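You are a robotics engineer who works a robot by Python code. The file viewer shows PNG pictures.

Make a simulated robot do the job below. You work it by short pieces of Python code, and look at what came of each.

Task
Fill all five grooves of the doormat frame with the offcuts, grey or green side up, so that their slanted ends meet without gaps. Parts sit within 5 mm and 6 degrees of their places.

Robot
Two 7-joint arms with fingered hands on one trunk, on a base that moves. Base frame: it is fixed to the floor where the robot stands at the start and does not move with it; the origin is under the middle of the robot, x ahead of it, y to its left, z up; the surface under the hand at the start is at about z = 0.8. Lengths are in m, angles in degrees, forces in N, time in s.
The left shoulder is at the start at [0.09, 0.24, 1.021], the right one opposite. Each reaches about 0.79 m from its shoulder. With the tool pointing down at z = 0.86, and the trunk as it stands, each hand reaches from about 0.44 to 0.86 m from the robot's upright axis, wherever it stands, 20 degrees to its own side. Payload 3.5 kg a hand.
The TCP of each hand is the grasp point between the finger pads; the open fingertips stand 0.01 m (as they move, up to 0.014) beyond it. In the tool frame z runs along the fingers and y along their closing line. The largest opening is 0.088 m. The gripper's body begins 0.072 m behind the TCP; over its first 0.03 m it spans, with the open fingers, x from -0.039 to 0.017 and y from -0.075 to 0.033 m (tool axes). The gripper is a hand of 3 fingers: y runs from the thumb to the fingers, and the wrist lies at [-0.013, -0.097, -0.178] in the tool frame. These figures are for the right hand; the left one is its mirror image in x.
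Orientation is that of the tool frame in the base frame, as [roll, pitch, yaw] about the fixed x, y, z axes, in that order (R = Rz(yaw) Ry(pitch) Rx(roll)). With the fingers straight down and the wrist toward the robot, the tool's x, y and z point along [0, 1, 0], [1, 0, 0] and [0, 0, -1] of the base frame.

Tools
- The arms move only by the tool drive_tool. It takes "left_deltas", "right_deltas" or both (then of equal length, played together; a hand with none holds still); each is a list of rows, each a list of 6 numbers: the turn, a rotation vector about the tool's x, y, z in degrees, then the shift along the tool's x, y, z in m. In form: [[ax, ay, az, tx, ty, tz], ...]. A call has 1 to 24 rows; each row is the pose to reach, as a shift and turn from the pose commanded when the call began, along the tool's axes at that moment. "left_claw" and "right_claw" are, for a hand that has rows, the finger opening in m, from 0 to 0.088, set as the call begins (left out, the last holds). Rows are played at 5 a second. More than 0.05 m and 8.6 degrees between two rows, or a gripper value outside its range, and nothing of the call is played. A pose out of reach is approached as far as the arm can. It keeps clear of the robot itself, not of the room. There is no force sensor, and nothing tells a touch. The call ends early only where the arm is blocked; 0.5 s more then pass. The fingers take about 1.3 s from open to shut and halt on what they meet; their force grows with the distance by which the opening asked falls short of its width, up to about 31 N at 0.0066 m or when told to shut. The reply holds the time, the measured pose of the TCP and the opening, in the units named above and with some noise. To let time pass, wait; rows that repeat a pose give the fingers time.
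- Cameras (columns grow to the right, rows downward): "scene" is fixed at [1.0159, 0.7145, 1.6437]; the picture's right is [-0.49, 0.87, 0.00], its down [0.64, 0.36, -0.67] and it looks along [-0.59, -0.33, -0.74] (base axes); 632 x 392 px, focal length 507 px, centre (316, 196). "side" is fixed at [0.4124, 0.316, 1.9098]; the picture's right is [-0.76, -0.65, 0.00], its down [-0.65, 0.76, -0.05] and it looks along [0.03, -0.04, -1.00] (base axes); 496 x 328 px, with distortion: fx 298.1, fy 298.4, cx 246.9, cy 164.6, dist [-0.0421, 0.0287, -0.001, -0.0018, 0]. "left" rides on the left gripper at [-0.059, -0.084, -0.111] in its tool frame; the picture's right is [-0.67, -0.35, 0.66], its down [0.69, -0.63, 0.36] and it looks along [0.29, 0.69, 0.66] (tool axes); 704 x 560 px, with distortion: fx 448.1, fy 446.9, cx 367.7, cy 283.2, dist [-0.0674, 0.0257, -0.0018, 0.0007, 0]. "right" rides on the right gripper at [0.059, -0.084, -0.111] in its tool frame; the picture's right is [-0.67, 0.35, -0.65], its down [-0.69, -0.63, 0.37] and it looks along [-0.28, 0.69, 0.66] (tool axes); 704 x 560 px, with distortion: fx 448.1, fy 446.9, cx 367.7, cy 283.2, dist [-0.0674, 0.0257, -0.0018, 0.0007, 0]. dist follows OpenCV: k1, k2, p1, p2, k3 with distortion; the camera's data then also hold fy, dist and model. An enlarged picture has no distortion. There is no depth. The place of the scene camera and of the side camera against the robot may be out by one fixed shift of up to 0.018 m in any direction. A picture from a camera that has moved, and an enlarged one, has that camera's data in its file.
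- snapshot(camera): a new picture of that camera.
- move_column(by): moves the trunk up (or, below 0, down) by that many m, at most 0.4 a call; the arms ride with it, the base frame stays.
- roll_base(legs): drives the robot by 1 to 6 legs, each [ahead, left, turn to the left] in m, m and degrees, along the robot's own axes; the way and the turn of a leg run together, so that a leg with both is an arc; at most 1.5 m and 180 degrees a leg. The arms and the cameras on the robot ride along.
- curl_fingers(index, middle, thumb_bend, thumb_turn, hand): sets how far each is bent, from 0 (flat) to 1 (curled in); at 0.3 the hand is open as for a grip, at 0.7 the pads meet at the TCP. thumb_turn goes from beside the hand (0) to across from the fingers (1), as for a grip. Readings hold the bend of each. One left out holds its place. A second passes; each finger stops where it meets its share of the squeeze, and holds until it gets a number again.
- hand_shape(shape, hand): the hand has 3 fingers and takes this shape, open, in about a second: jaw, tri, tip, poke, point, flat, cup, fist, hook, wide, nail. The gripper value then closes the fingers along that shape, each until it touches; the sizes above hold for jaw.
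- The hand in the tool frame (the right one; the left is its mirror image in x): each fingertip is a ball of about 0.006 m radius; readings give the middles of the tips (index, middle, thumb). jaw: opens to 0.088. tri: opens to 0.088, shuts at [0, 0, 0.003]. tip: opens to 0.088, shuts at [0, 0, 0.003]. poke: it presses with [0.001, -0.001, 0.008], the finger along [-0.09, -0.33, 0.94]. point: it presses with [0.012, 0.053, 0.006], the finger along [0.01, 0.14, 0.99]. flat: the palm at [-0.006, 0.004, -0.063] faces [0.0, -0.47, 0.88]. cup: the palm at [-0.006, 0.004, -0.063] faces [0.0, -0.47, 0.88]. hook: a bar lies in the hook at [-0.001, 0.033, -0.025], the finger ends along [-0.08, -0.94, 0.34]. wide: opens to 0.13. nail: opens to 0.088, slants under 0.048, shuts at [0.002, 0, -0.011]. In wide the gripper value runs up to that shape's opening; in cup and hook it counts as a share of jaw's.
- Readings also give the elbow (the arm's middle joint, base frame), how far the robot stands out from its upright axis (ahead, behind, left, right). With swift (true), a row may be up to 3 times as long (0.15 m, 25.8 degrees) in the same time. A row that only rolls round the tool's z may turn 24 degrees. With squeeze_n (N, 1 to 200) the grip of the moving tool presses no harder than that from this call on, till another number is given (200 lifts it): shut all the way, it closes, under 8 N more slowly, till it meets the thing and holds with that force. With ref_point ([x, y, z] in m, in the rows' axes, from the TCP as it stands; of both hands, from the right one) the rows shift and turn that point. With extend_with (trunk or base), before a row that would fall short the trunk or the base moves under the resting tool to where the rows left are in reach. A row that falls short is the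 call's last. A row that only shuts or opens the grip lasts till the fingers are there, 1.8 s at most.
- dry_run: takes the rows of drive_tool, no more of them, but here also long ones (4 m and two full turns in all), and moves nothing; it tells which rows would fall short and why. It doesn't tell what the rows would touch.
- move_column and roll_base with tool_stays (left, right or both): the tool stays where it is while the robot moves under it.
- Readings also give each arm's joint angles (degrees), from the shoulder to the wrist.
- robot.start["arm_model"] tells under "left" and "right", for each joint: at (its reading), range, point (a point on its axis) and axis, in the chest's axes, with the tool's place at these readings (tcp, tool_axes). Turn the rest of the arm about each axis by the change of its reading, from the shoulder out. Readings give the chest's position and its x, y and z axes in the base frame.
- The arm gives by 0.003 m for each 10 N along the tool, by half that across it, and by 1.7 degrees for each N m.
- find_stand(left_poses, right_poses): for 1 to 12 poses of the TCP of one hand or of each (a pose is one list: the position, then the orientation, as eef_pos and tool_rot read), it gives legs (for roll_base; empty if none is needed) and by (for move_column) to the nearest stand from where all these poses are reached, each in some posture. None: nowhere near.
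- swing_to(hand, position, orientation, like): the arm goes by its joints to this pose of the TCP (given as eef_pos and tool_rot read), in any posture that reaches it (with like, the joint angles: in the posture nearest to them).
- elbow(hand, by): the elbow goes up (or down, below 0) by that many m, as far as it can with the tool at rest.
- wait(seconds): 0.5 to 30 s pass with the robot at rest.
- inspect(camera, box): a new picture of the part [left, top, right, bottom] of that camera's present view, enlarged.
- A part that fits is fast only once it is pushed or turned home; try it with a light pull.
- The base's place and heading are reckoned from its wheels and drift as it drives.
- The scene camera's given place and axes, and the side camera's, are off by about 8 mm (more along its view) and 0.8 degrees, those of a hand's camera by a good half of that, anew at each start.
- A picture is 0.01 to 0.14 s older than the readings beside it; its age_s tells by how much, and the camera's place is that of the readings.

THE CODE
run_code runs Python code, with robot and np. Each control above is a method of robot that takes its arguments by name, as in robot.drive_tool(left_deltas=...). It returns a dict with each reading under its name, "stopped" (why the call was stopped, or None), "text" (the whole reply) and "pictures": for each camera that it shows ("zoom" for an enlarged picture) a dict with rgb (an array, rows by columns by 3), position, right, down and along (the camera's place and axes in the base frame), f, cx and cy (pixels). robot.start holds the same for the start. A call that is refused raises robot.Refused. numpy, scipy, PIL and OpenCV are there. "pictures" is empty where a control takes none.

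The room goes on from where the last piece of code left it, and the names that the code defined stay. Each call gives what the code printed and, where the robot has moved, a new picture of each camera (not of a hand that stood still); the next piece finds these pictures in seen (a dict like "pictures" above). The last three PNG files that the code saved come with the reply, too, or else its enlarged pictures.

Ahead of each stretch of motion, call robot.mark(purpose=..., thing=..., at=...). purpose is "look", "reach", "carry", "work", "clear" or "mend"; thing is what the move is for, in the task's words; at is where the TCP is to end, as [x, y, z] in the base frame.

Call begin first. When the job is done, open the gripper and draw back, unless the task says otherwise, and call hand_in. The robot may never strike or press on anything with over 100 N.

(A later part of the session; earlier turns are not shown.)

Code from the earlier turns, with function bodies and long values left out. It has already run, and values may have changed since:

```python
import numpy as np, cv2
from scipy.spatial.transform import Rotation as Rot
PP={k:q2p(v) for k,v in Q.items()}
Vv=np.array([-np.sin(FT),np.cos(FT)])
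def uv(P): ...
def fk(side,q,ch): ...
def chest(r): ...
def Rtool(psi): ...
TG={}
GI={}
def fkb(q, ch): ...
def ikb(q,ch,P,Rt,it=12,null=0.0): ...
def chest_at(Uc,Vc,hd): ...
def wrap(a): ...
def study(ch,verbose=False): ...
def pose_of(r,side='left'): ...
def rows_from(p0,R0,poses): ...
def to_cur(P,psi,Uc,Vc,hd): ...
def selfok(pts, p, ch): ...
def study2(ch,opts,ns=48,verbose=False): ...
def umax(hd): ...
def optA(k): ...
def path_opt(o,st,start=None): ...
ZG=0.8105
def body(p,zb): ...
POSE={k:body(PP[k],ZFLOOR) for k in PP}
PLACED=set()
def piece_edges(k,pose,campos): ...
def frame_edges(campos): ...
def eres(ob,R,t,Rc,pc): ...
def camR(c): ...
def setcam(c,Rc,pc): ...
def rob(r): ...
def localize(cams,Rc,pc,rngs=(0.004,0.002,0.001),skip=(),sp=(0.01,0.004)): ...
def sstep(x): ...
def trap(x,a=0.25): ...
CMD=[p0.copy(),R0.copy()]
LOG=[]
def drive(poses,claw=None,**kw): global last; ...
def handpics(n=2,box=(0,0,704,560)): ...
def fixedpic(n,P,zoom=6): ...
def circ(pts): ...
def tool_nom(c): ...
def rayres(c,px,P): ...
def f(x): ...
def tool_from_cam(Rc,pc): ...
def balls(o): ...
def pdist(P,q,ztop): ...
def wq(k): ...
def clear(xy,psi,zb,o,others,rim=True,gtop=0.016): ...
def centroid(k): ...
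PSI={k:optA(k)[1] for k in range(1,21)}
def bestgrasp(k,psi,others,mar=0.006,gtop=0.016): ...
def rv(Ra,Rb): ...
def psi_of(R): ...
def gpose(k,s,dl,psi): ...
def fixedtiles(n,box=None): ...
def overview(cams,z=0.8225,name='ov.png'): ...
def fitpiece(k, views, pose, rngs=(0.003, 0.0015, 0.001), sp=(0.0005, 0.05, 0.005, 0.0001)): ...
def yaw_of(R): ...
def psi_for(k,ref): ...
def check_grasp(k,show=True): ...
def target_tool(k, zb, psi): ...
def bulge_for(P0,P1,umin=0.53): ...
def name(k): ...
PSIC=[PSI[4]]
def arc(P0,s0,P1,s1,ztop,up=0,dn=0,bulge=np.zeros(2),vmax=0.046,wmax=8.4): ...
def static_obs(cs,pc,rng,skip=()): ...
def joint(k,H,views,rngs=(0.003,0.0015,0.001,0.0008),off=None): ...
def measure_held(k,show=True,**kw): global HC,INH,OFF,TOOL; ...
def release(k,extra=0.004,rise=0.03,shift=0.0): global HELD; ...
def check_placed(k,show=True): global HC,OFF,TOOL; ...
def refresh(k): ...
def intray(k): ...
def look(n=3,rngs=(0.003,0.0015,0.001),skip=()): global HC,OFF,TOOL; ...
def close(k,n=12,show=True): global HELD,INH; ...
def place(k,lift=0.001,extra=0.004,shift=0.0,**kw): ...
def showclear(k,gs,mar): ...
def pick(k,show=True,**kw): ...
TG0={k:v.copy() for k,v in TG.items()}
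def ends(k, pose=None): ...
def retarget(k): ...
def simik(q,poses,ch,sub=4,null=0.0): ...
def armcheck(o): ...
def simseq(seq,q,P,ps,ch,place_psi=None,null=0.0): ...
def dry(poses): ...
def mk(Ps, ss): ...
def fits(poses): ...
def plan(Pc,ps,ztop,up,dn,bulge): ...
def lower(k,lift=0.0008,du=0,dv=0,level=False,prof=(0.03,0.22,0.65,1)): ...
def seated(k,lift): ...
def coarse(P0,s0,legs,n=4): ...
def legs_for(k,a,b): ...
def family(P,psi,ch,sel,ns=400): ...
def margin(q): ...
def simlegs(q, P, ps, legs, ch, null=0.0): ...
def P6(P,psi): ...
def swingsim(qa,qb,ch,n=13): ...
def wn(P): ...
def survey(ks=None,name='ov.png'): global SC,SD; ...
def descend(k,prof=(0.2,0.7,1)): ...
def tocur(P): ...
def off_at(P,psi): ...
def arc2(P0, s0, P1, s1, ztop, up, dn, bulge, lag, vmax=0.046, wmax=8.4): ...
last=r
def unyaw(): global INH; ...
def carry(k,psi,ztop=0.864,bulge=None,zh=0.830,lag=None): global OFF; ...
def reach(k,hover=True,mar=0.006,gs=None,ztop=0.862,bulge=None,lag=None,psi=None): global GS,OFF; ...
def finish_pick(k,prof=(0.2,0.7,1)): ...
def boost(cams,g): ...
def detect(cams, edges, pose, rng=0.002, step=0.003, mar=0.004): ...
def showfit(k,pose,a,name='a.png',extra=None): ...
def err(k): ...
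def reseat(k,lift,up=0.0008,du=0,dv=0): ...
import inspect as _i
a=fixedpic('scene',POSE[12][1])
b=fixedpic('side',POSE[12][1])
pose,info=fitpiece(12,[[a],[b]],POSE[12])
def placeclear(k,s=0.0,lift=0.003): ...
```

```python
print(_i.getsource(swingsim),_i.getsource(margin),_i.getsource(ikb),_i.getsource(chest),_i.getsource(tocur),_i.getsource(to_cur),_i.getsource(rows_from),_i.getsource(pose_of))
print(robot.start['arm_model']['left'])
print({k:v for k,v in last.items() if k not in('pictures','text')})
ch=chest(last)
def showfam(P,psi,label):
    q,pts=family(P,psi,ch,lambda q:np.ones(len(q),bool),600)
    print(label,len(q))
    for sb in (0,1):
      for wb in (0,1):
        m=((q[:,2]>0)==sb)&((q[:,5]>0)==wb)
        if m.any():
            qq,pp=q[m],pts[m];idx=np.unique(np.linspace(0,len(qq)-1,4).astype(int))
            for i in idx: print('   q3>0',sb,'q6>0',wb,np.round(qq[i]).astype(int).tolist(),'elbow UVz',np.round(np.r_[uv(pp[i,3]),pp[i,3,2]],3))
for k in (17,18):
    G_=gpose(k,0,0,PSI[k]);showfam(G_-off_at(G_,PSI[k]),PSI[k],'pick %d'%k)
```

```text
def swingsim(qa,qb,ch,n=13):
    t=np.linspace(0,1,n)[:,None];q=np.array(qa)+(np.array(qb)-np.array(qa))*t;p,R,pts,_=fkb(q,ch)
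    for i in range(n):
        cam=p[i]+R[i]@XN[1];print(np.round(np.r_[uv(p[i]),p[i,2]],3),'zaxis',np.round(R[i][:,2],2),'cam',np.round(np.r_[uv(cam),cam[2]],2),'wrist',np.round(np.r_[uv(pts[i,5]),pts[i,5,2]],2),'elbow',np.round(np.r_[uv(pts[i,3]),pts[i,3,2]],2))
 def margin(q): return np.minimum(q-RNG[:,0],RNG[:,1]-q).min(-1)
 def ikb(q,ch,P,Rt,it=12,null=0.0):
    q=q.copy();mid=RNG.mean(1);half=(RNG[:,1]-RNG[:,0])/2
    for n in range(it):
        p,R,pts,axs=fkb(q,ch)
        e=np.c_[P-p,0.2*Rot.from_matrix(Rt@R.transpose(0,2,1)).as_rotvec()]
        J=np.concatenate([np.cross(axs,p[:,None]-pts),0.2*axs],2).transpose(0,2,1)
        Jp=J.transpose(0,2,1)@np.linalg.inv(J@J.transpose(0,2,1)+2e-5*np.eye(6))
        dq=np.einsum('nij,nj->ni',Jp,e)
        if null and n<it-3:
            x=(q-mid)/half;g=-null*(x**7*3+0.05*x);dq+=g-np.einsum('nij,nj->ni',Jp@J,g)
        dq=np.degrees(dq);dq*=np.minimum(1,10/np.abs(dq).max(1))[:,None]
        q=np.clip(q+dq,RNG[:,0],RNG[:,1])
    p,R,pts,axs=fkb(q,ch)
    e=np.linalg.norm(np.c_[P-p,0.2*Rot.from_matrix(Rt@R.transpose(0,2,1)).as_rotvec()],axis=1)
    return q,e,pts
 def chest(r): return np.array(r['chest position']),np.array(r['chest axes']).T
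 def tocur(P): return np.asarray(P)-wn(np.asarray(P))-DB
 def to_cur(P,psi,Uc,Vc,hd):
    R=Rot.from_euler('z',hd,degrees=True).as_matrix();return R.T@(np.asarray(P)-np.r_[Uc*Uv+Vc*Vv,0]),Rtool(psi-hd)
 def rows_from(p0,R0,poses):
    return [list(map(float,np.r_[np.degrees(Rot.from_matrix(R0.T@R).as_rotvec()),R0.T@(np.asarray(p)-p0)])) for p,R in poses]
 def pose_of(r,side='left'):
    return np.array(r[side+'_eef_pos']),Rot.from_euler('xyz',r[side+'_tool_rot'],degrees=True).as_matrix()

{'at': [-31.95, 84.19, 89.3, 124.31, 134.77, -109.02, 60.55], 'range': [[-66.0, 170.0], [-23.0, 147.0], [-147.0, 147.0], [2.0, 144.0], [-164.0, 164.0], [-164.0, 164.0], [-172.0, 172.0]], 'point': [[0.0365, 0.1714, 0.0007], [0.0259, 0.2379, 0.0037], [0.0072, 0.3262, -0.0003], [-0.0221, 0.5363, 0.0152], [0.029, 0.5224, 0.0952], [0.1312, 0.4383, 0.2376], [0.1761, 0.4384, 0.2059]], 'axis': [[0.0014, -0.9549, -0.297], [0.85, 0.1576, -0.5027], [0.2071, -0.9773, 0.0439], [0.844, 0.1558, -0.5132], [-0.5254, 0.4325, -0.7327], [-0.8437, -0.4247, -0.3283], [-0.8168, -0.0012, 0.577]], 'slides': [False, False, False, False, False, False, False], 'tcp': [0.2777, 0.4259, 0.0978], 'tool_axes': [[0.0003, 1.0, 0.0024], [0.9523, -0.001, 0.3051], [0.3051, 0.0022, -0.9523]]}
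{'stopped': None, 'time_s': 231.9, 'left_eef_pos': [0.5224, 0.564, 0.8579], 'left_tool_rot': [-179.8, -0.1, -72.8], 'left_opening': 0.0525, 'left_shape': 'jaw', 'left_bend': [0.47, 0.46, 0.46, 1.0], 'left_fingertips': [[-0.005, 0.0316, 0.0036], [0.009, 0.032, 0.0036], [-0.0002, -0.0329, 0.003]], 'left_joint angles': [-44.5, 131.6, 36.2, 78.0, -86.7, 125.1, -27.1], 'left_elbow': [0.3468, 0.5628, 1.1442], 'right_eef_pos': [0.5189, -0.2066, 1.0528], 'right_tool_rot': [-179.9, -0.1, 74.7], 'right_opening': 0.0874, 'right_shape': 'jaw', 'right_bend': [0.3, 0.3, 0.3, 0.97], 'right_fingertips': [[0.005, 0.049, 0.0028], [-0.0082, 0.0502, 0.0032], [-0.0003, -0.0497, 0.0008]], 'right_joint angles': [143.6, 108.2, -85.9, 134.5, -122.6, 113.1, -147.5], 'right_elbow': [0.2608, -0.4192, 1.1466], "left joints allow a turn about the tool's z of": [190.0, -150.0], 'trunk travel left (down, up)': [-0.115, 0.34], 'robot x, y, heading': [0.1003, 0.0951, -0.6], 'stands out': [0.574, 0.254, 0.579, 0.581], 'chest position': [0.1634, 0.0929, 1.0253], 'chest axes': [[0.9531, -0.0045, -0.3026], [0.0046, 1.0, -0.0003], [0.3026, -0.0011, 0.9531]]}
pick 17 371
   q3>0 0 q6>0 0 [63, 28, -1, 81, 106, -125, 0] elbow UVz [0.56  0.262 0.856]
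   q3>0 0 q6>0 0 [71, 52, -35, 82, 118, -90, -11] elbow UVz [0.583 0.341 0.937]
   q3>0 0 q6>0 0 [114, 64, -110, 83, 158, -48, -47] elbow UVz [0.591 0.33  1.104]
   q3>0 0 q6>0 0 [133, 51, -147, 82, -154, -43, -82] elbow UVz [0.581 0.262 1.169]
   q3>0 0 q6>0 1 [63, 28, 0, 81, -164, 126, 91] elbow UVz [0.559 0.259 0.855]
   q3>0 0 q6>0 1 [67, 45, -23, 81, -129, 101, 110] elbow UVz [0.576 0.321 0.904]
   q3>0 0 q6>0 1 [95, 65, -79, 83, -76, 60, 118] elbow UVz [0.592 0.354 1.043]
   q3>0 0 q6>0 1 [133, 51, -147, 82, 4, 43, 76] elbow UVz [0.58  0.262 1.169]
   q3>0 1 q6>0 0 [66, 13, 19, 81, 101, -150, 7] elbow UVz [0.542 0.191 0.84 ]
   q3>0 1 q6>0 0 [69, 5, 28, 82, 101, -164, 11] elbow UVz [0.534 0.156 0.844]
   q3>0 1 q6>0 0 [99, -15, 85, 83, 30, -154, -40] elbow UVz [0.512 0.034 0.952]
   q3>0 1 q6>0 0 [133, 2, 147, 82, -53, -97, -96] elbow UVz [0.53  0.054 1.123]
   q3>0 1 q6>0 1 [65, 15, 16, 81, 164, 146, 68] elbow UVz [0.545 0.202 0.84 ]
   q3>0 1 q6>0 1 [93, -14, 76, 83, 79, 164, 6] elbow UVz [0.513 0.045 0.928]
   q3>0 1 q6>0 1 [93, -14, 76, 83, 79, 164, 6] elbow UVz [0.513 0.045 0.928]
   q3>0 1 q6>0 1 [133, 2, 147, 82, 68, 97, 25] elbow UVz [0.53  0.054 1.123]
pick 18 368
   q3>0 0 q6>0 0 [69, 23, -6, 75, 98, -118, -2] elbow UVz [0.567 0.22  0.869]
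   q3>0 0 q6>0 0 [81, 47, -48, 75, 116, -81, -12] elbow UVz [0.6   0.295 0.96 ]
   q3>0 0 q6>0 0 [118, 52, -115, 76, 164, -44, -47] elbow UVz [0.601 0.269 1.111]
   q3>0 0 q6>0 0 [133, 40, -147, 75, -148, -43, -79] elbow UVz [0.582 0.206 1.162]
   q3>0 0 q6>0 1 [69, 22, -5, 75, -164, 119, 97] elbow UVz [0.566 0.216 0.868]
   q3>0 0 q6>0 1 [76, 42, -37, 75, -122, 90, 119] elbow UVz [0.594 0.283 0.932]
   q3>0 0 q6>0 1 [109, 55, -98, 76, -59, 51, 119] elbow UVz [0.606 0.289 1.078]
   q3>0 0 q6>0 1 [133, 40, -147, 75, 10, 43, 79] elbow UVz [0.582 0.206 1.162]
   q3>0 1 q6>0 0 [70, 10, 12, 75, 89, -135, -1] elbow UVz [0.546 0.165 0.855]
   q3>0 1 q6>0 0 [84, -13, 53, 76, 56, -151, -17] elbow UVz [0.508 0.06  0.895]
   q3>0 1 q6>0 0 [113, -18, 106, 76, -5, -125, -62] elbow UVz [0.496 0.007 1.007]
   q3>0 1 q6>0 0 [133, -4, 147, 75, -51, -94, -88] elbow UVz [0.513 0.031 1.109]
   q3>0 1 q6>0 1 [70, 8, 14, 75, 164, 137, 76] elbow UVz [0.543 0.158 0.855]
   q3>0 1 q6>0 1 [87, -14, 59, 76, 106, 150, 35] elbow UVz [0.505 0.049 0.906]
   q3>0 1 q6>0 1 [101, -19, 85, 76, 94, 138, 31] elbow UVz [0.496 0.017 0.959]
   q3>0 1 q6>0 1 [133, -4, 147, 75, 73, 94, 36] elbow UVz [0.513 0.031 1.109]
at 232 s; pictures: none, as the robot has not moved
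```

```python
k=17;G_=gpose(k,0.0005,0,PSI[k]);Ph=G_-off_at(G_,PSI[k])+np.array([0,0,0.04])
q,pts=family(Ph,PSI[k],ch,lambda q:(q[:,2]<0)&(q[:,5]>0),800)
qa=last['left_joint angles']
for z in (1.0,1.06,1.11,1.15):
    i=np.argmin(abs(pts[:,3,2]-z));print('to',np.round(q[i]).tolist());swingsim(qa,q[i],ch,11)
for k in (13,3):
    G_=gpose(k,0,0,PSI[k]);Pc=G_-off_at(G_,PSI[k])
    poses,kw=plan(Pc,PSI[k],0.862,0,3,None);print(k,dry(poses))
```

```text
to [83.0, 61.0, -51.0, 83.0, -99.0, 81.0, 120.0]
[0.659 0.386 0.86 ] zaxis [ 0.  0. -1.] cam [0.74 0.45 0.97] wrist [0.76 0.37 1.04] elbow [0.49 0.43 1.14]
[0.669 0.432 0.88 ] zaxis [ 0.1   0.15 -0.98] cam [0.72 0.5  1.01] wrist [0.74 0.42 1.07] elbow [0.47 0.46 1.15]
[0.671 0.465 0.883] zaxis [ 0.13  0.25 -0.96] cam [0.69 0.53 1.02] wrist [0.72 0.46 1.08] elbow [0.44 0.49 1.13]
[0.675 0.48  0.869] zaxis [ 0.13  0.29 -0.95] cam [0.67 0.55 1.  ] wrist [0.71 0.49 1.07] elbow [0.43 0.51 1.11]
[0.684 0.473 0.845] zaxis [ 0.1   0.29 -0.95] cam [0.66 0.55 0.97] wrist [0.71 0.5  1.04] elbow [0.43 0.52 1.07]
[0.702 0.442 0.819] zaxis [ 0.07  0.24 -0.97] cam [0.66 0.52 0.94] wrist [0.72 0.49 1.02] elbow [0.44 0.52 1.04]
[0.724 0.389 0.799] zaxis [ 0.05  0.18 -0.98] cam [0.67 0.47 0.92] wrist [0.74 0.45 0.99] elbow [0.46 0.51 1.01]
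[0.748 0.315 0.792] zaxis [ 0.02  0.11 -0.99] cam [0.69 0.39 0.91] wrist [0.76 0.39 0.98] elbow [0.49 0.49 0.98]
[0.766 0.228 0.801] zaxis [ 0.    0.05 -1.  ] cam [0.71 0.31 0.91] wrist [0.78 0.32 0.98] elbow [0.53 0.45 0.97]
[0.772 0.134 0.825] zaxis [-0.01  0.01 -1.  ] cam [0.71 0.22 0.94] wrist [0.79 0.23 1.  ] elbow [0.56 0.41 0.98]
[0.763 0.04  0.861] zaxis [ 0. -0. -1.] cam [0.7  0.12 0.97] wrist [0.78 0.14 1.04] elbow [0.59 0.35 1.  ]
to [99.0, 67.0, -78.0, 83.0, -76.0, 65.0, 119.0]
[0.659 0.386 0.86 ] zaxis [ 0.  0. -1.] cam [0.74 0.45 0.97] wrist [0.76 0.37 1.04] elbow [0.49 0.43 1.14]
[0.669 0.431 0.879] zaxis [ 0.11  0.14 -0.98] cam [0.72 0.5  1.01] wrist [0.74 0.42 1.07] elbow [0.47 0.46 1.15]
[0.673 0.463 0.879] zaxis [ 0.15  0.23 -0.96] cam [0.69 0.53 1.01] wrist [0.72 0.47 1.08] elbow [0.44 0.49 1.14]
[0.678 0.475 0.863] zaxis [ 0.15  0.26 -0.95] cam [0.67 0.55 0.99] wrist [0.71 0.5  1.06] elbow [0.43 0.51 1.11]
[0.689 0.463 0.837] zaxis [ 0.14  0.24 -0.96] cam [0.66 0.54 0.96] wrist [0.71 0.5  1.04] elbow [0.43 0.52 1.08]
[0.708 0.425 0.811] zaxis [ 0.11  0.19 -0.98] cam [0.66 0.51 0.93] wrist [0.72 0.48 1.  ] elbow [0.44 0.52 1.05]
[0.731 0.365 0.793] zaxis [ 0.08  0.11 -0.99] cam [0.68 0.45 0.91] wrist [0.75 0.44 0.98] elbow [0.47 0.5  1.03]
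[0.752 0.289 0.789] zaxis [ 0.05  0.05 -1.  ] cam [0.7  0.38 0.9 ] wrist [0.77 0.38 0.97] elbow [0.5  0.48 1.01]
[0.766 0.203 0.802] zaxis [ 0.02 -0.   -1.  ] cam [0.71 0.29 0.91] wrist [0.78 0.3  0.98] elbow [0.54 0.44 1.01]
[0.77  0.118 0.827] zaxis [ 0.   -0.02 -1.  ] cam [0.71 0.21 0.94] wrist [0.79 0.22 1.  ] elbow [0.57 0.4  1.03]
[0.763 0.04  0.861] zaxis [ 0. -0. -1.] cam [0.7  0.12 0.97] wrist [0.78 0.14 1.04] elbow [0.59 0.36 1.06]
to [115.0, 66.0, -103.0, 83.0, -55.0, 54.0, 113.0]
[0.659 0.386 0.86 ] zaxis [ 0.  0. -1.] cam [0.74 0.45 0.97] wrist [0.76 0.37 1.04] elbow [0.49 0.43 1.14]
[0.668 0.432 0.877] zaxis [ 0.11  0.12 -0.99] cam [0.72 0.5  1.  ] wrist [0.74 0.43 1.07] elbow [0.46 0.46 1.15]
[0.671 0.462 0.874] zaxis [ 0.17  0.19 -0.97] cam [0.69 0.54 1.  ] wrist [0.72 0.48 1.07] elbow [0.44 0.49 1.14]
[0.677 0.468 0.853] zaxis [ 0.18  0.19 -0.96] cam [0.66 0.55 0.98] wrist [0.71 0.5  1.05] elbow [0.43 0.51 1.11]
[0.689 0.448 0.823] zaxis [ 0.17  0.15 -0.97] cam [0.66 0.54 0.94] wrist [0.71 0.51 1.02] elbow [0.43 0.52 1.08]
[0.709 0.4   0.796] zaxis [ 0.15  0.08 -0.99] cam [0.67 0.5  0.9 ] wrist [0.73 0.48 0.98] elbow [0.45 0.51 1.05]
[0.731 0.332 0.78 ] zaxis [ 0.11 -0.   -0.99] cam [0.68 0.43 0.88] wrist [0.75 0.43 0.96] elbow [0.48 0.5  1.03]
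[0.749 0.251 0.781] zaxis [ 0.07 -0.06 -1.  ] cam [0.7  0.35 0.88] wrist [0.77 0.36 0.95] elbow [0.52 0.47 1.02]
[0.759 0.17  0.797] zaxis [ 0.02 -0.08 -1.  ] cam [0.71 0.27 0.9 ] wrist [0.78 0.28 0.97] elbow [0.55 0.43 1.03]
[0.762 0.097 0.825] zaxis [-0.01 -0.06 -1.  ] cam [0.71 0.19 0.93] wrist [0.79 0.2  1.  ] elbow [0.58 0.39 1.07]
[0.763 0.04  0.861] zaxis [ 0. -0. -1.] cam [0.7  0.12 0.97] wrist [0.78 0.14 1.04] elbow [0.59 0.34 1.11]
to [127.0, 62.0, -124.0, 83.0, -33.0, 48.0, 101.0]
[0.659 0.386 0.86 ] zaxis [ 0.  0. -1.] cam [0.74 0.45 0.97] wrist [0.76 0.37 1.04] elbow [0.49 0.43 1.14]
[0.666 0.432 0.875] zaxis [ 0.12  0.09 -0.99] cam [0.71 0.51 1.  ] wrist [0.74 0.44 1.07] elbow [0.46 0.46 1.15]
[0.667 0.458 0.867] zaxis [ 0.19  0.12 -0.98] cam [0.68 0.55 0.99] wrist [0.72 0.49 1.06] elbow [0.44 0.49 1.14]
[0.672 0.457 0.84 ] zaxis [ 0.21  0.09 -0.97] cam [0.66 0.56 0.95] wrist [0.71 0.51 1.03] elbow [0.43 0.51 1.11]
[0.686 0.425 0.806] zaxis [ 0.21  0.01 -0.98] cam [0.66 0.53 0.91] wrist [0.71 0.51 0.99] elbow [0.44 0.52 1.07]
[0.705 0.365 0.778] zaxis [ 0.18 -0.08 -0.98] cam [0.67 0.48 0.87] wrist [0.73 0.47 0.95] elbow [0.46 0.51 1.04]
[0.724 0.288 0.766] zaxis [ 0.13 -0.17 -0.98] cam [0.69 0.41 0.85] wrist [0.75 0.41 0.93] elbow [0.49 0.49 1.02]
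[0.737 0.205 0.771] zaxis [ 0.06 -0.21 -0.98] cam [0.7  0.32 0.86] wrist [0.77 0.33 0.92] elbow [0.53 0.45 1.03]
[0.743 0.131 0.79 ] zaxis [-0.   -0.19 -0.98] cam [0.71 0.24 0.88] wrist [0.78 0.25 0.95] elbow [0.56 0.41 1.05]
[0.749 0.074 0.819] zaxis [-0.03 -0.11 -0.99] cam [0.71 0.18 0.92] wrist [0.78 0.19 0.98] elbow [0.58 0.36 1.09]
[0.763 0.04  0.861] zaxis [ 0. -0. -1.] cam [0.7  0.12 0.97] wrist [0.78 0.14 1.04] elbow [0.58 0.32 1.15]
13 (True, "every row is in reach {'err': np.float64(5.8), 'elbow_over_table': 1.139, 'maxV': 0.431, 'q': [-47, 147, 52, 111, -44, 25, 129], 'elz': 1.156}")
3 (True, "every row is in reach {'err': np.float64(0.0), 'elbow_over_table': 1.13, 'maxV': 0.477, 'q': [-47, 123, 49, 116, -52, 40, 112], 'elz': 1.13}")
at 232 s; pictures: scene, side
```

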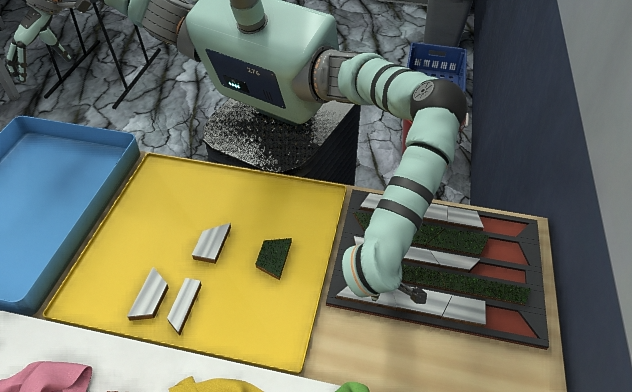

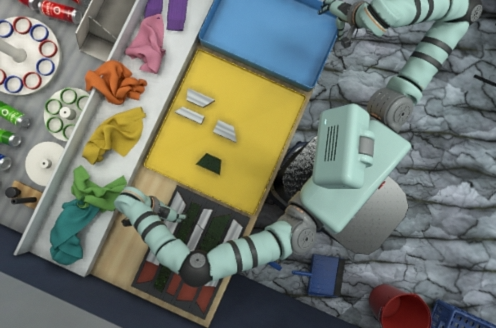

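```python
for p,R,r in LOG[-48:]:
    print(r['time_s'],np.round(uv(p),3),round(p[2],3),round(psi_of(R)),np.round(r['left_joint angles']).astype(int).tolist(),r['left_elbow'])
def placeP(k,zh=0.830,s=0.0):
    Rt=Rot.from_euler('z',TG[k][2]).as_matrix();P=np.r_[TG[k][:2],zh+0.016]+Rt@np.array([s,0,0]);return P-off_at(P,-163)
for k in (3,17,18,13): showfam(placeP(k),-163,'place %d'%k)
```

```text
115, 67, 163] [0.3607, 0.4152, 0.9854]
156.3 [ 0.479 -0.092] 0.822 -73 [82, 59, -59, 117, -115, 67, 163] [0.3607, 0.4152, 0.9854]
162.0 [0.558 0.531] 0.843 -164 [90, 91, -101, 42, -130, 148, -79] [0.2502, 0.5065, 1.0737]
163.3 [0.558 0.531] 0.828 -163 [86, 90, -98, 41, -126, 145, -76] [0.251, 0.507, 1.056]
165.1 [0.558 0.531] 0.858 -163 [94, 92, -104, 41, -132, 152, -82] [0.25, 0.5019, 1.0755]
169.9 [ 0.632 -0.15 ] 0.868 -73 [98, 44, -66, 71, -96, 72, 130] [0.4112, 0.3248, 1.0255]
173.9 [ 0.754 -0.092] 0.821 -73 [81, 33, -38, 70, -127, 89, 123] [0.5025, 0.3942, 0.9364]
175.1 [ 0.754 -0.092] 0.821 -73 [81, 33, -38, 70, -127, 89, 123] [0.5025, 0.3942, 0.9364]
180.5 [0.608 0.459] 0.844 17 [-19, 54, 57, 128, -145, 100, 168] [0.0901, 0.5934, 0.8911]
181.4 [0.606 0.46 ] 0.832 17 [-19, 53, 56, 128, -146, 98, 168] [0.0895, 0.5862, 0.8865]
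182.3 [0.605 0.46 ] 0.827 17 [-20, 52, 55, 128, -146, 98, 167] [0.0883, 0.5834, 0.8834]
184.1 [0.605 0.46 ] 0.857 17 [-20, 55, 60, 128, -144, 102, 167] [0.0935, 0.5922, 0.9007]
189.2 [ 0.794 -0.148] 0.84 -70 [94, 22, -40, 42, -124, 85, 116] [0.5225, 0.3196, 0.9835]
190.2 [ 0.794 -0.148] 0.82 -70 [93, 21, -40, 41, -124, 83, 116] [0.523, 0.3148, 0.9709]
191.3 [ 0.794 -0.148] 0.82 -70 [93, 21, -40, 41, -124, 83, 115] [0.523, 0.3148, 0.9709]
196.2 [0.5   0.458] 0.842 -163 [32, 135, -53, 118, -78, 99, -21] [0.2225, 0.5619, 1.2079]
197.1 [0.501 0.459] 0.837 -164 [31, 135, -53, 118, -78, 98, -21] [0.2245, 0.5687, 1.2052]
199.0 [0.501 0.458] 0.83 -164 [32, 134, -55, 118, -76, 96, -22] [0.223, 0.5643, 1.2042]
200.1 [0.5   0.458] 0.825 -163 [31, 133, -54, 118, -78, 96, -19] [0.227, 0.5705, 1.1972]
201.7 [0.5   0.458] 0.855 -163 [33, 137, -53, 118, -77, 101, -23] [0.2194, 0.558, 1.2166]
206.0 [0.794 0.135] 0.848 20 [-56, 146, 66, 96, -127, 66, -114] [0.4127, 0.5061, 1.1304]
207.0 [0.797 0.137] 0.826 20 [-63, 146, 72, 95, -132, 67, -114] [0.4151, 0.513, 1.11]
209.2 [0.797 0.137] 0.821 20 [-67, 147, 75, 95, -134, 68, -114] [0.417, 0.5122, 1.106]
210.7 [0.797 0.137] 0.821 20 [-67, 147, 75, 94, -134, 68, -114] [0.417, 0.5122, 1.106]
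215.4 [0.606 0.377] 0.843 -163 [-50, 119, 50, 96, -95, 124, -13] [0.2932, 0.596, 1.1226]
216.2 [0.606 0.377] 0.832 -164 [-51, 120, 50, 96, -93, 121, -13] [0.2994, 0.596, 1.1238]
217.1 [0.606 0.377] 0.827 -164 [-52, 120, 49, 96, -93, 120, -13] [0.3037, 0.5926, 1.1228]
218.9 [0.606 0.377] 0.857 -164 [-46, 118, 49, 96, -97, 128, -16] [0.2924, 0.5952, 1.1264]
222.3 [0.581 0.109] 0.841 -73 [-42, 128, 51, 126, -63, 34, 137] [0.334, 0.5678, 1.1479]
223.2 [0.582 0.109] 0.822 -73 [-44, 130, 50, 126, -62, 30, 136] [0.344, 0.56, 1.1454]
224.3 [0.582 0.109] 0.822 -73 [-44, 130, 50, 126, -62, 30, 137] [0.344, 0.56, 1.1454]
228.2 [0.663 0.381] 0.835 -163 [-49, 133, 39, 78, -84, 120, -24] [0.352, 0.5587, 1.131]
229.0 [0.662 0.385] 0.832 -163 [-50, 132, 38, 78, -84, 120, -25] [0.3521, 0.5656, 1.1331]
230.1 [0.662 0.386] 0.827 -163 [-51, 133, 39, 78, -83, 119, -24] [0.3546, 0.5618, 1.1301]
231.9 [0.662 0.386] 0.857 -163 [-44, 132, 36, 78, -87, 125, -27] [0.3468, 0.5628, 1.1442]
place 3 371
   q3>0 0 q6>0 0 [130, 134, -126, 84, 162, -162, -117] elbow UVz [0.323 0.544 1.061]
   q3>0 0 q6>0 0 [90, 127, -106, 86, 153, -127, -147] elbow UVz [0.345 0.529 1.126]
   q3>0 0 q6>0 0 [41, 127, -75, 86, 160, -109, -164] elbow UVz [0.379 0.502 1.168]
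   q3>0 0 q6>0 0 [-31, 145, -50, 83, -164, -85, 156] elbow UVz [0.49  0.405 1.182]
   q3>0 0 q6>0 1 [131, 135, -127, 84, -164, 163, -84] elbow UVz [0.323 0.544 1.06 ]
   q3>0 0 q6>0 1 [82, 127, -101, 86, -112, 124, -56] elbow UVz [0.35  0.526 1.134]
   q3>0 0 q6>0 1 [39, 127, -75, 86, -89, 108, -53] elbow UVz [0.381 0.501 1.169]
   q3>0 0 q6>0 1 [-10, 136, -52, 84, -56, 90, -61] elbow UVz [0.444 0.446 1.193]
   q3>0 1 q6>0 0 [62, 43, 89, 86, -19, -164, 148] elbow UVz [0.55  0.367 0.885]
   q3>0 1 q6>0 0 [71, 43, 95, 86, -47, -141, 129] elbow UVz [0.572 0.35  0.915]
   q3>0 1 q6>0 0 [95, 48, 110, 86, -91, -106, 118] elbow UVz [0.6   0.329 1.016]
   q3>0 1 q6>0 0 [144, 72, 130, 84, -164, -78, 150] elbow UVz [0.518 0.399 1.191]
   q3>0 1 q6>0 1 [65, 43, 91, 86, 18, 155, -172] elbow UVz [0.557 0.361 0.894]
   q3>0 1 q6>0 1 [-50, 86, 53, 82, -156, 161, -78] elbow UVz [0.32  0.557 1.063]
   q3>0 1 q6>0 1 [-66, 90, 60, 82, -133, 142, -64] elbow UVz [0.328 0.55  1.094]
   q3>0 1 q6>0 1 [167, 83, 129, 83, -56, 86, -59] elbow UVz [0.458 0.447 1.206]
place 17 383
   q3>0 0 q6>0 0 [151, 126, -145, 73, 164, -163, -117] elbow UVz [0.379 0.535 1.06 ]
   q3>0 0 q6>0 0 [94, 117, -108, 76, 158, -133, -143] elbow UVz [0.395 0.523 1.112]
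   q3>0 0 q6>0 0 [54, 117, -75, 76, 161, -125, -150] elbow UVz [0.404 0.515 1.127]
   q3>0 0 q6>0 0 [-36, 142, -36, 71, -164, -97, 169] elbow UVz [0.494 0.417 1.165]
   q3>0 0 q6>0 1 [148, 124, -144, 73, -156, 158, -79] elbow UVz [0.38  0.534 1.066]
   q3>0 0 q6>0 1 [85, 117, -100, 76, -116, 131, -60] elbow UVz [0.397 0.521 1.116]
   q3>0 0 q6>0 1 [35, 118, -60, 75, -100, 122, -57] elbow UVz [0.409 0.509 1.134]
   q3>0 0 q6>0 1 [-29, 137, -34, 72, -53, 99, -65] elbow UVz [0.477 0.436 1.168]
   q3>0 1 q6>0 0 [70, 43, 88, 76, -21, -164, 159] elbow UVz [0.569 0.353 0.913]
   q3>0 1 q6>0 0 [79, 44, 95, 76, -51, -141, 140] elbow UVz [0.586 0.337 0.945]
   q3>0 1 q6>0 0 [90, 45, 104, 76, -75, -122, 133] elbow UVz [0.599 0.326 0.991]
   q3>0 1 q6>0 0 [123, 61, 130, 75, -135, -91, 144] elbow UVz [0.572 0.356 1.135]
   q3>0 1 q6>0 1 [70, 43, 88, 76, 10, 164, -170] elbow UVz [0.569 0.353 0.913]
   q3>0 1 q6>0 1 [-33, 96, 35, 71, -150, 158, -77] elbow UVz [0.378 0.543 1.064]
   q3>0 1 q6>0 1 [-64, 103, 54, 70, -123, 138, -63] elbow UVz [0.389 0.53  1.1  ]
   q3>0 1 q6>0 1 [151, 82, 145, 73, -54, 94, -62] elbow UVz [0.491 0.435 1.184]
place 18 405
   q3>0 0 q6>0 0 [121, 146, -118, 97, 163, -164, -115] elbow UVz [0.259 0.54  1.06 ]
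   q3>0 0 q6>0 0 [104, 141, -113, 98, 150, -137, -138] elbow UVz [0.271 0.535 1.106]
   q3>0 0 q6>0 0 [48, 136, -88, 98, 153, -99, -169] elbow UVz [0.34  0.493 1.195]
   q3>0 0 q6>0 0 [41, 136, -85, 98, 155, -96, -172] elbow UVz [0.35  0.487 1.202]
   q3>0 0 q6>0 1 [120, 145, -118, 97, -164, 162, -82] elbow UVz [0.259 0.54  1.062]
   q3>0 0 q6>0 1 [78, 137, -103, 98, -109, 116, -52] elbow UVz [0.3   0.519 1.157]
   q3>0 0 q6>0 1 [28, 137, -79, 98, -74, 90, -51] elbow UVz [0.37  0.473 1.211]
   q3>0 0 q6>0 1 [3, 140, -68, 98, -55, 80, -58] elbow UVz [0.416 0.441 1.219]
   q3>0 1 q6>0 0 [55, 41, 92, 98, -18, -164, 136] elbow UVz [0.528 0.375 0.856]
   q3>0 1 q6>0 0 [75, 43, 102, 98, -65, -122, 107] elbow UVz [0.578 0.343 0.926]
   q3>0 1 q6>0 0 [-60, 75, 62, 96, 164, -159, -115] elbow UVz [0.256 0.56  1.066]
   q3>0 1 q6>0 0 [146, 69, 120, 96, -164, -66, 138] elbow UVz [0.515 0.39  1.203]
   q3>0 1 q6>0 1 [55, 41, 92, 98, 13, 164, 168] elbow UVz [0.528 0.375 0.856]
   q3>0 1 q6>0 1 [68, 42, 98, 98, 29, 132, -165] elbow UVz [0.564 0.351 0.899]
   q3>0 1 q6>0 1 [-66, 77, 64, 95, -144, 148, -66] elbow UVz [0.26  0.557 1.084]
   q3>0 1 q6>0 1 [170, 77, 116, 95, -46, 71, -60] elbow UVz [0.453 0.431 1.229]
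place 13 202
   q3>0 0 q6>0 1 [71, 88, -70, 28, -162, 164, -104] elbow UVz [0.514 0.469 1.036]
   q3>0 0 q6>0 1 [80, 89, -90, 28, -140, 153, -94] elbow UVz [0.517 0.466 1.046]
   q3>0 0 q6>0 1 [94, 87, -127, 28, -108, 140, -87] elbow UVz [0.526 0.454 1.06 ]
   q3>0 0 q6>0 1 [100, 84, -147, 27, -90, 135, -86] elbow UVz [0.533 0.446 1.064]
   q3>0 1 q6>0 0 [80, 61, 90, 28, -17, -164, -168] elbow UVz [0.563 0.409 0.999]
   q3>0 1 q6>0 0 [80, 61, 90, 28, -17, -164, -168] elbow UVz [0.563 0.409 0.999]
   q3>0 1 q6>0 0 [80, 61, 90, 28, -17, -164, -168] elbow UVz [0.563 0.409 0.999]
   q3>0 1 q6>0 0 [80, 61, 91, 28, -17, -164, -168] elbow UVz [0.563 0.408 0.999]
   q3>0 1 q6>0 1 [80, 61, 90, 28, 15, 164, -136] elbow UVz [0.563 0.408 0.999]
   q3>0 1 q6>0 1 [81, 61, 93, 28, 14, 160, -133] elbow UVz [0.564 0.407 1.002]
   q3>0 1 q6>0 1 [98, 68, 142, 27, -21, 132, -101] elbow UVz [0.562 0.41  1.049]
   q3>0 1 q6>0 1 [100, 69, 147, 27, -26, 131, -99] elbow UVz [0.561 0.412 1.052]
at 232 s; pictures: none, as the robot has not moved
```

```python
def pickP(k,s=0):
    G_=gpose(k,s,0,PSI[k]);return G_-off_at(G_,PSI[k])
def leg(P0,s0,P1,s1,bg=None):
    Ps,ss=arc(P0,s0,P1,s1,0.862,1,1.5,bulge_for(P0,P1) if bg is None else bg);return [(p,Rtool(s)) for p,s in zip(Ps,ss)]
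stops=[(CMD[0],PSIC[0]),(pickP(3),-73),(placeP(3),-163),(pickP(17),-73),(placeP(17),-163),(pickP(18),-73),(placeP(18),-163),(pickP(13),-73),(placeP(13),-163)]
q=last['left_joint angles'];legs=[]
for a,b in zip(stops[:-1],stops[1:]):
    L=leg(*a,*b);legs.append(L);o=simik(q,L,ch);q=o[-1][0];print(len(L),armcheck(o))
for n,m in ((2,8),(3,8),(4,6),(5,4),(6,4)):
    rows=[L[i] for L in legs[:n] for i in np.round(np.linspace(0,len(L)-1,m+1)[1:]).astype(int)]
    try: print(n,len(rows),robot.dry_run(left_deltas=rows_from(*CMD,rows))['text'].split('\n')[0])
    except Exception as e: print(n,e)
```

```text
16 {'err': np.float64(0.0), 'elbow_over_table': 1.13, 'maxV': 0.477, 'q': [-47, 123, 49, 116, -52, 40, 112], 'elz': 1.13}
16 {'err': np.float64(2.9), 'elbow_over_table': 1.082, 'maxV': 0.616, 'q': [-63, 90, 59, 82, -135, 144, -65], 'elz': 1.09}
21 {'err': np.float64(0.8), 'elbow_over_table': 0.901, 'maxV': 0.616, 'q': [67, 44, -22, 81, -131, 102, 110], 'elz': 0.901}
20 {'err': np.float64(0.0), 'elbow_over_table': 0.911, 'maxV': 0.606, 'q': [16, 120, -46, 74, -93, 117, -57], 'elz': 1.143}
21 {'err': np.float64(0.0), 'elbow_over_table': 0.903, 'maxV': 0.606, 'q': [72, 35, -24, 75, -136, 101, 113], 'elz': 0.903}
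23 {'err': np.float64(7.3), 'elbow_over_table': 0.913, 'maxV': 0.611, 'q': [-63, 76, 63, 95, -148, 153, -69], 'elz': 1.076}
20 {'err': np.float64(1.9), 'elbow_over_table': 0.799, 'maxV': 0.611, 'q': [48, 28, -4, 118, -164, 133, 110], 'elz': 0.799}
19 {'err': np.float64(4.6), 'elbow_over_table': 0.809, 'maxV': 0.617, 'q': [77, 89, -84, 28, -146, 156, -96], 'elz': 1.043}
2 16 every row is in reach
3 24 every row is in reach
4 24 every row is in reach
5 20 every row is in reach
6 24 every row is in reach
at 232 s; pictures: scene, side
```

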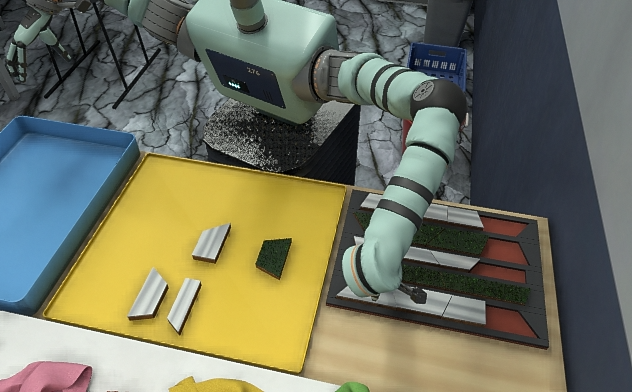

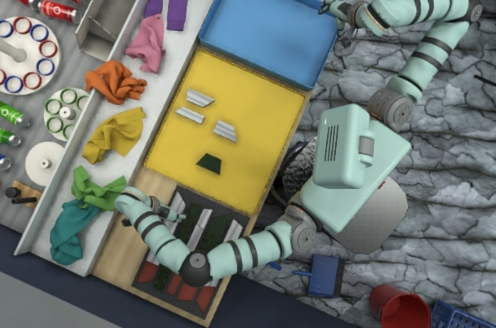

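```python
print(pick(3,hover=False,mar=0.010))
survey([6,20,2,11,7,12,15])
retarget(3)
```

```text
tray 3 [125, 112] [0.02, 0.1] [-0.02 -0.02 -0.  ] ok
grasp s -0.6 dl 0.0 clear 30.0 30.0
17 {} every row is in reach {'err': np.float64(0.0), 'elbow_over_table': 1.13, 'maxV': 0.476, 'q': [-47, 123, 49, 116, -52, 40, 112], 'elz': 1.13}
t 235.8 stop None err mm [0.5 0.9 1.4] deg [ 0.16  0.15 -0.16] open 0.065 q [-49.6, 122.8, 51.8, 116.7, -54.7, 40.6, 113.5] elbow [0.3139, 0.5887, 1.1284]
loc {'n': 92, 'mad': 0.023, 'd': array([-0.01, -0.05,  0.01, -0.12, -1.32,  0.08]), 'sd': array([0.39, 0.19, 0.7 ])} OFF [-5.86  0.88  3.37] [ 0.03  0.06 -0.12]
piece 3 {'n': [89, 39, 83], 'mad': [0.01, 0.1, 0.03], 'd': array([-0.  , -0.  , -0.01,  0.01,  0.01, -0.01]), 'sd': array([0.03, 0.03, 0.11, 0.07, 0.06, 0.08])}
  piece in tool mm [-0.1 -1.8 16.3] yaw off 0.11
t 237.2 stop None err mm [ 1.  -0.5  0.5] deg [ 0.19  0.06 -0.16] open 0.0489 q [-49.5, 122.8, 51.7, 116.7, -54.7, 40.6, 113.5] elbow [0.3139, 0.5887, 1.1284]
[[-0.0053, 0.0302, 0.0035], [0.0094, 0.0299, 0.0023], [0.0002, -0.0322, 0.0016]]
held {'n': [42, 79, 68, 35], 'mad': [0.04, 0.02, 0.01, 0.1], 'slip': array([-0.15,  0.09, -0.92, -0.68, -0.5 , -0.09]), 'sd': array([0.24, 0.14, 0.26])} 
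  OFF [-5.29  1.1   3.05] [ 0.04  0.02 -0.1 ]
  to target: U,V mm [-118.08  455.06] z 0.8082 rot [  0.23   0.05 -90.79] in hand [-0.8 -1.1 16.2]
True
3 6 [134] [0.08] off U,V [0.94 0.58] yaw -0.12 | free fit z 0.5 tilt [-0.12  0.46]
3 20 [86, 34] [0.08, 0.2] off U,V [ 0.63 -0.14] yaw 0.21 | free fit z 0.1 tilt [-0.01  0.53]
3 2 [77, 4] [0.01, 0.17] off U,V [-0.6  -0.01] yaw -0.07 | free fit z 0.2 tilt [-0.12  0.02]
2 11 [105, 12] [0.05, 0.34] off U,V [0.12 0.2 ] yaw 0.54 | free fit z 0.8 tilt [-0.14  0.28]
0 7 [132, 52] [0.05, 0.06] off U,V [0.35 0.76] yaw -0.26 | free fit z 0.2 tilt [0.05 0.37]
0 12 [139, 111] [0.06, 0.15] off U,V [-0.45 -0.37] yaw -0.27 | free fit z 0.2 tilt [-0.14  0.08]
0 15 [107, 107] [0.07, 0.16] off U,V [ 0.06 -0.62] yaw 0.69 | free fit z 0.3 tilt [-0.16  0.12]
gap 0.72 mm, target moved 0.47
at 237 s; pictures: scene, left, side, a.png, ov.png
```

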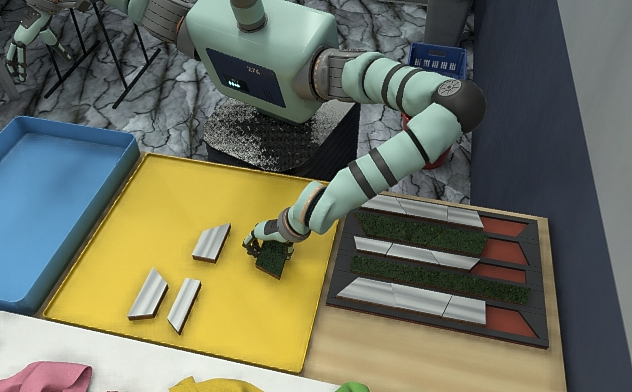

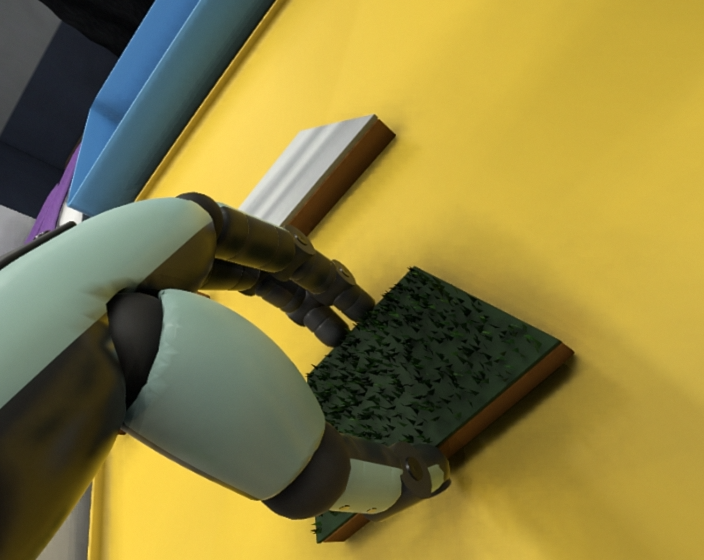

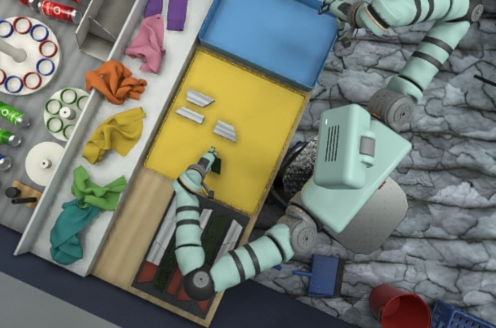

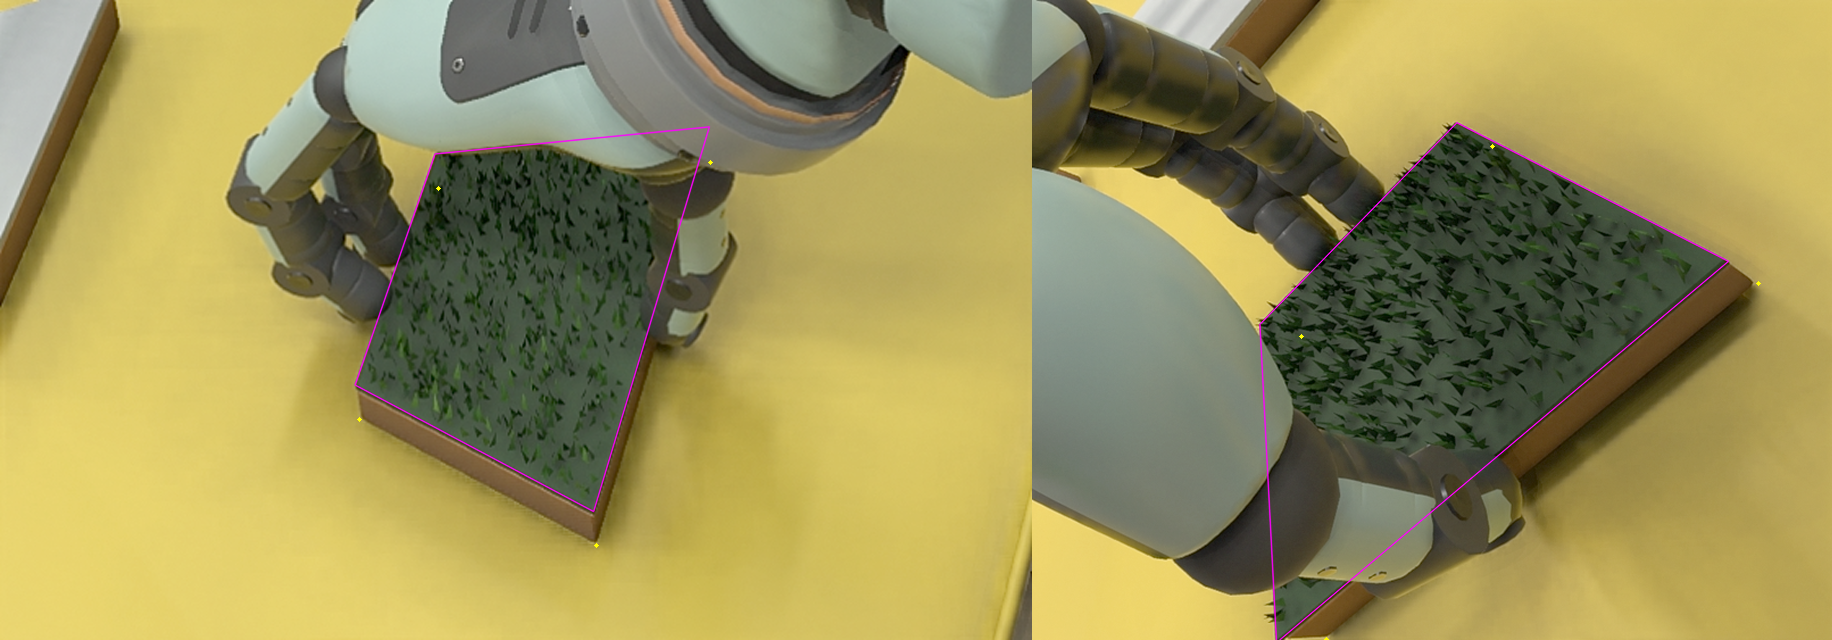

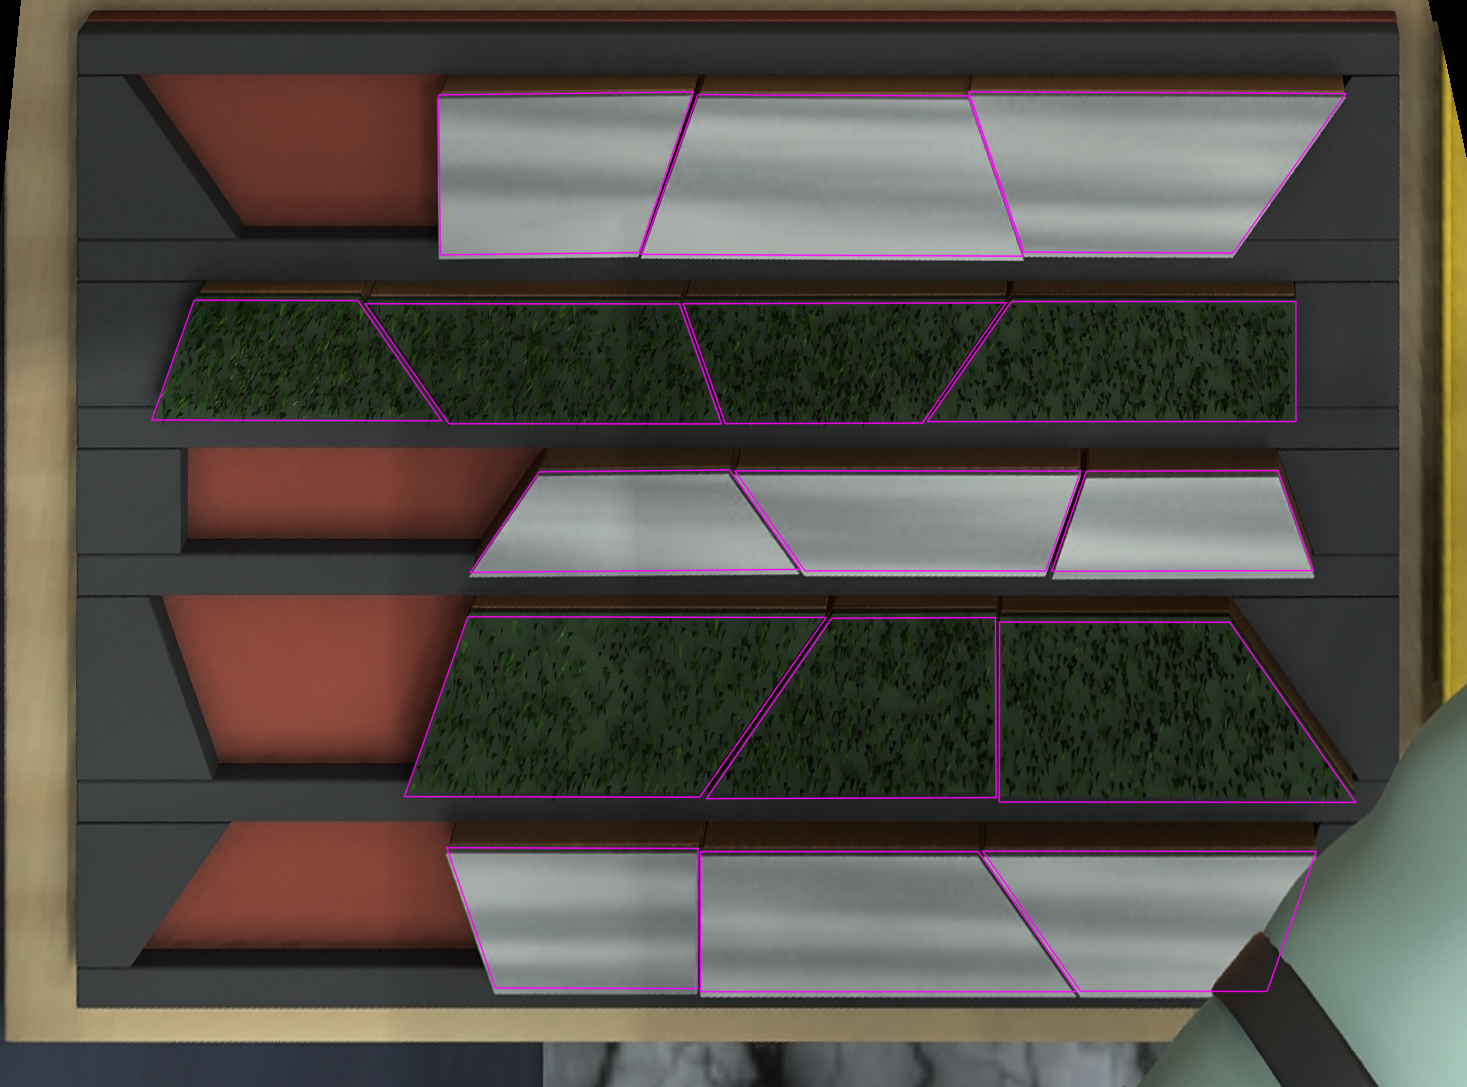

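```python
def carry_left(k,dv=0.003,zh=0.8225,**kw):
    T=TG[k][:2].copy();TG[k][:2]=T+dv*Vv
    try: ok=carry(k,-163,zh=zh,**kw)
    finally: TG[k][:2]=T
    if ok: measure_held(k)
    return ok
print(carry_left(3))
```

```text
17 {} every row is in reach {'err': np.float64(2.5), 'elbow_over_table': 1.09, 'maxV': 0.619, 'q': [-62, 90, 56, 81, -133, 141, -63], 'elz': 1.09}
t 241.2 stop None err mm [1.9 1.4 1.2] deg [ 0.12 -0.07 -0.2 ] open 0.0488 q [-62.1, 89.6, 56.9, 81.8, -135.1, 142.4, -63.9] elbow [0.1498, 0.6232, 1.088]
held {'n': [140, 75, 80, 15], 'mad': [0.04, 0.03, 0.11, 0.1], 'slip': array([-0.58, -1.16, -0.47, -0.25, -1.13,  0.55]), 'sd': array([0.26, 0.17, 0.25])} 
  OFF [-2.83  0.11  3.07] [ 0.33 -0.05 -0.1 ]
  to target: U,V mm [-1.56 -3.53] z 0.8214 rot [-1.08 -1.   -0.38] in hand [-1.1 -1.6 16.7]
True
at 241 s; pictures: scene, left, side, a.png
```

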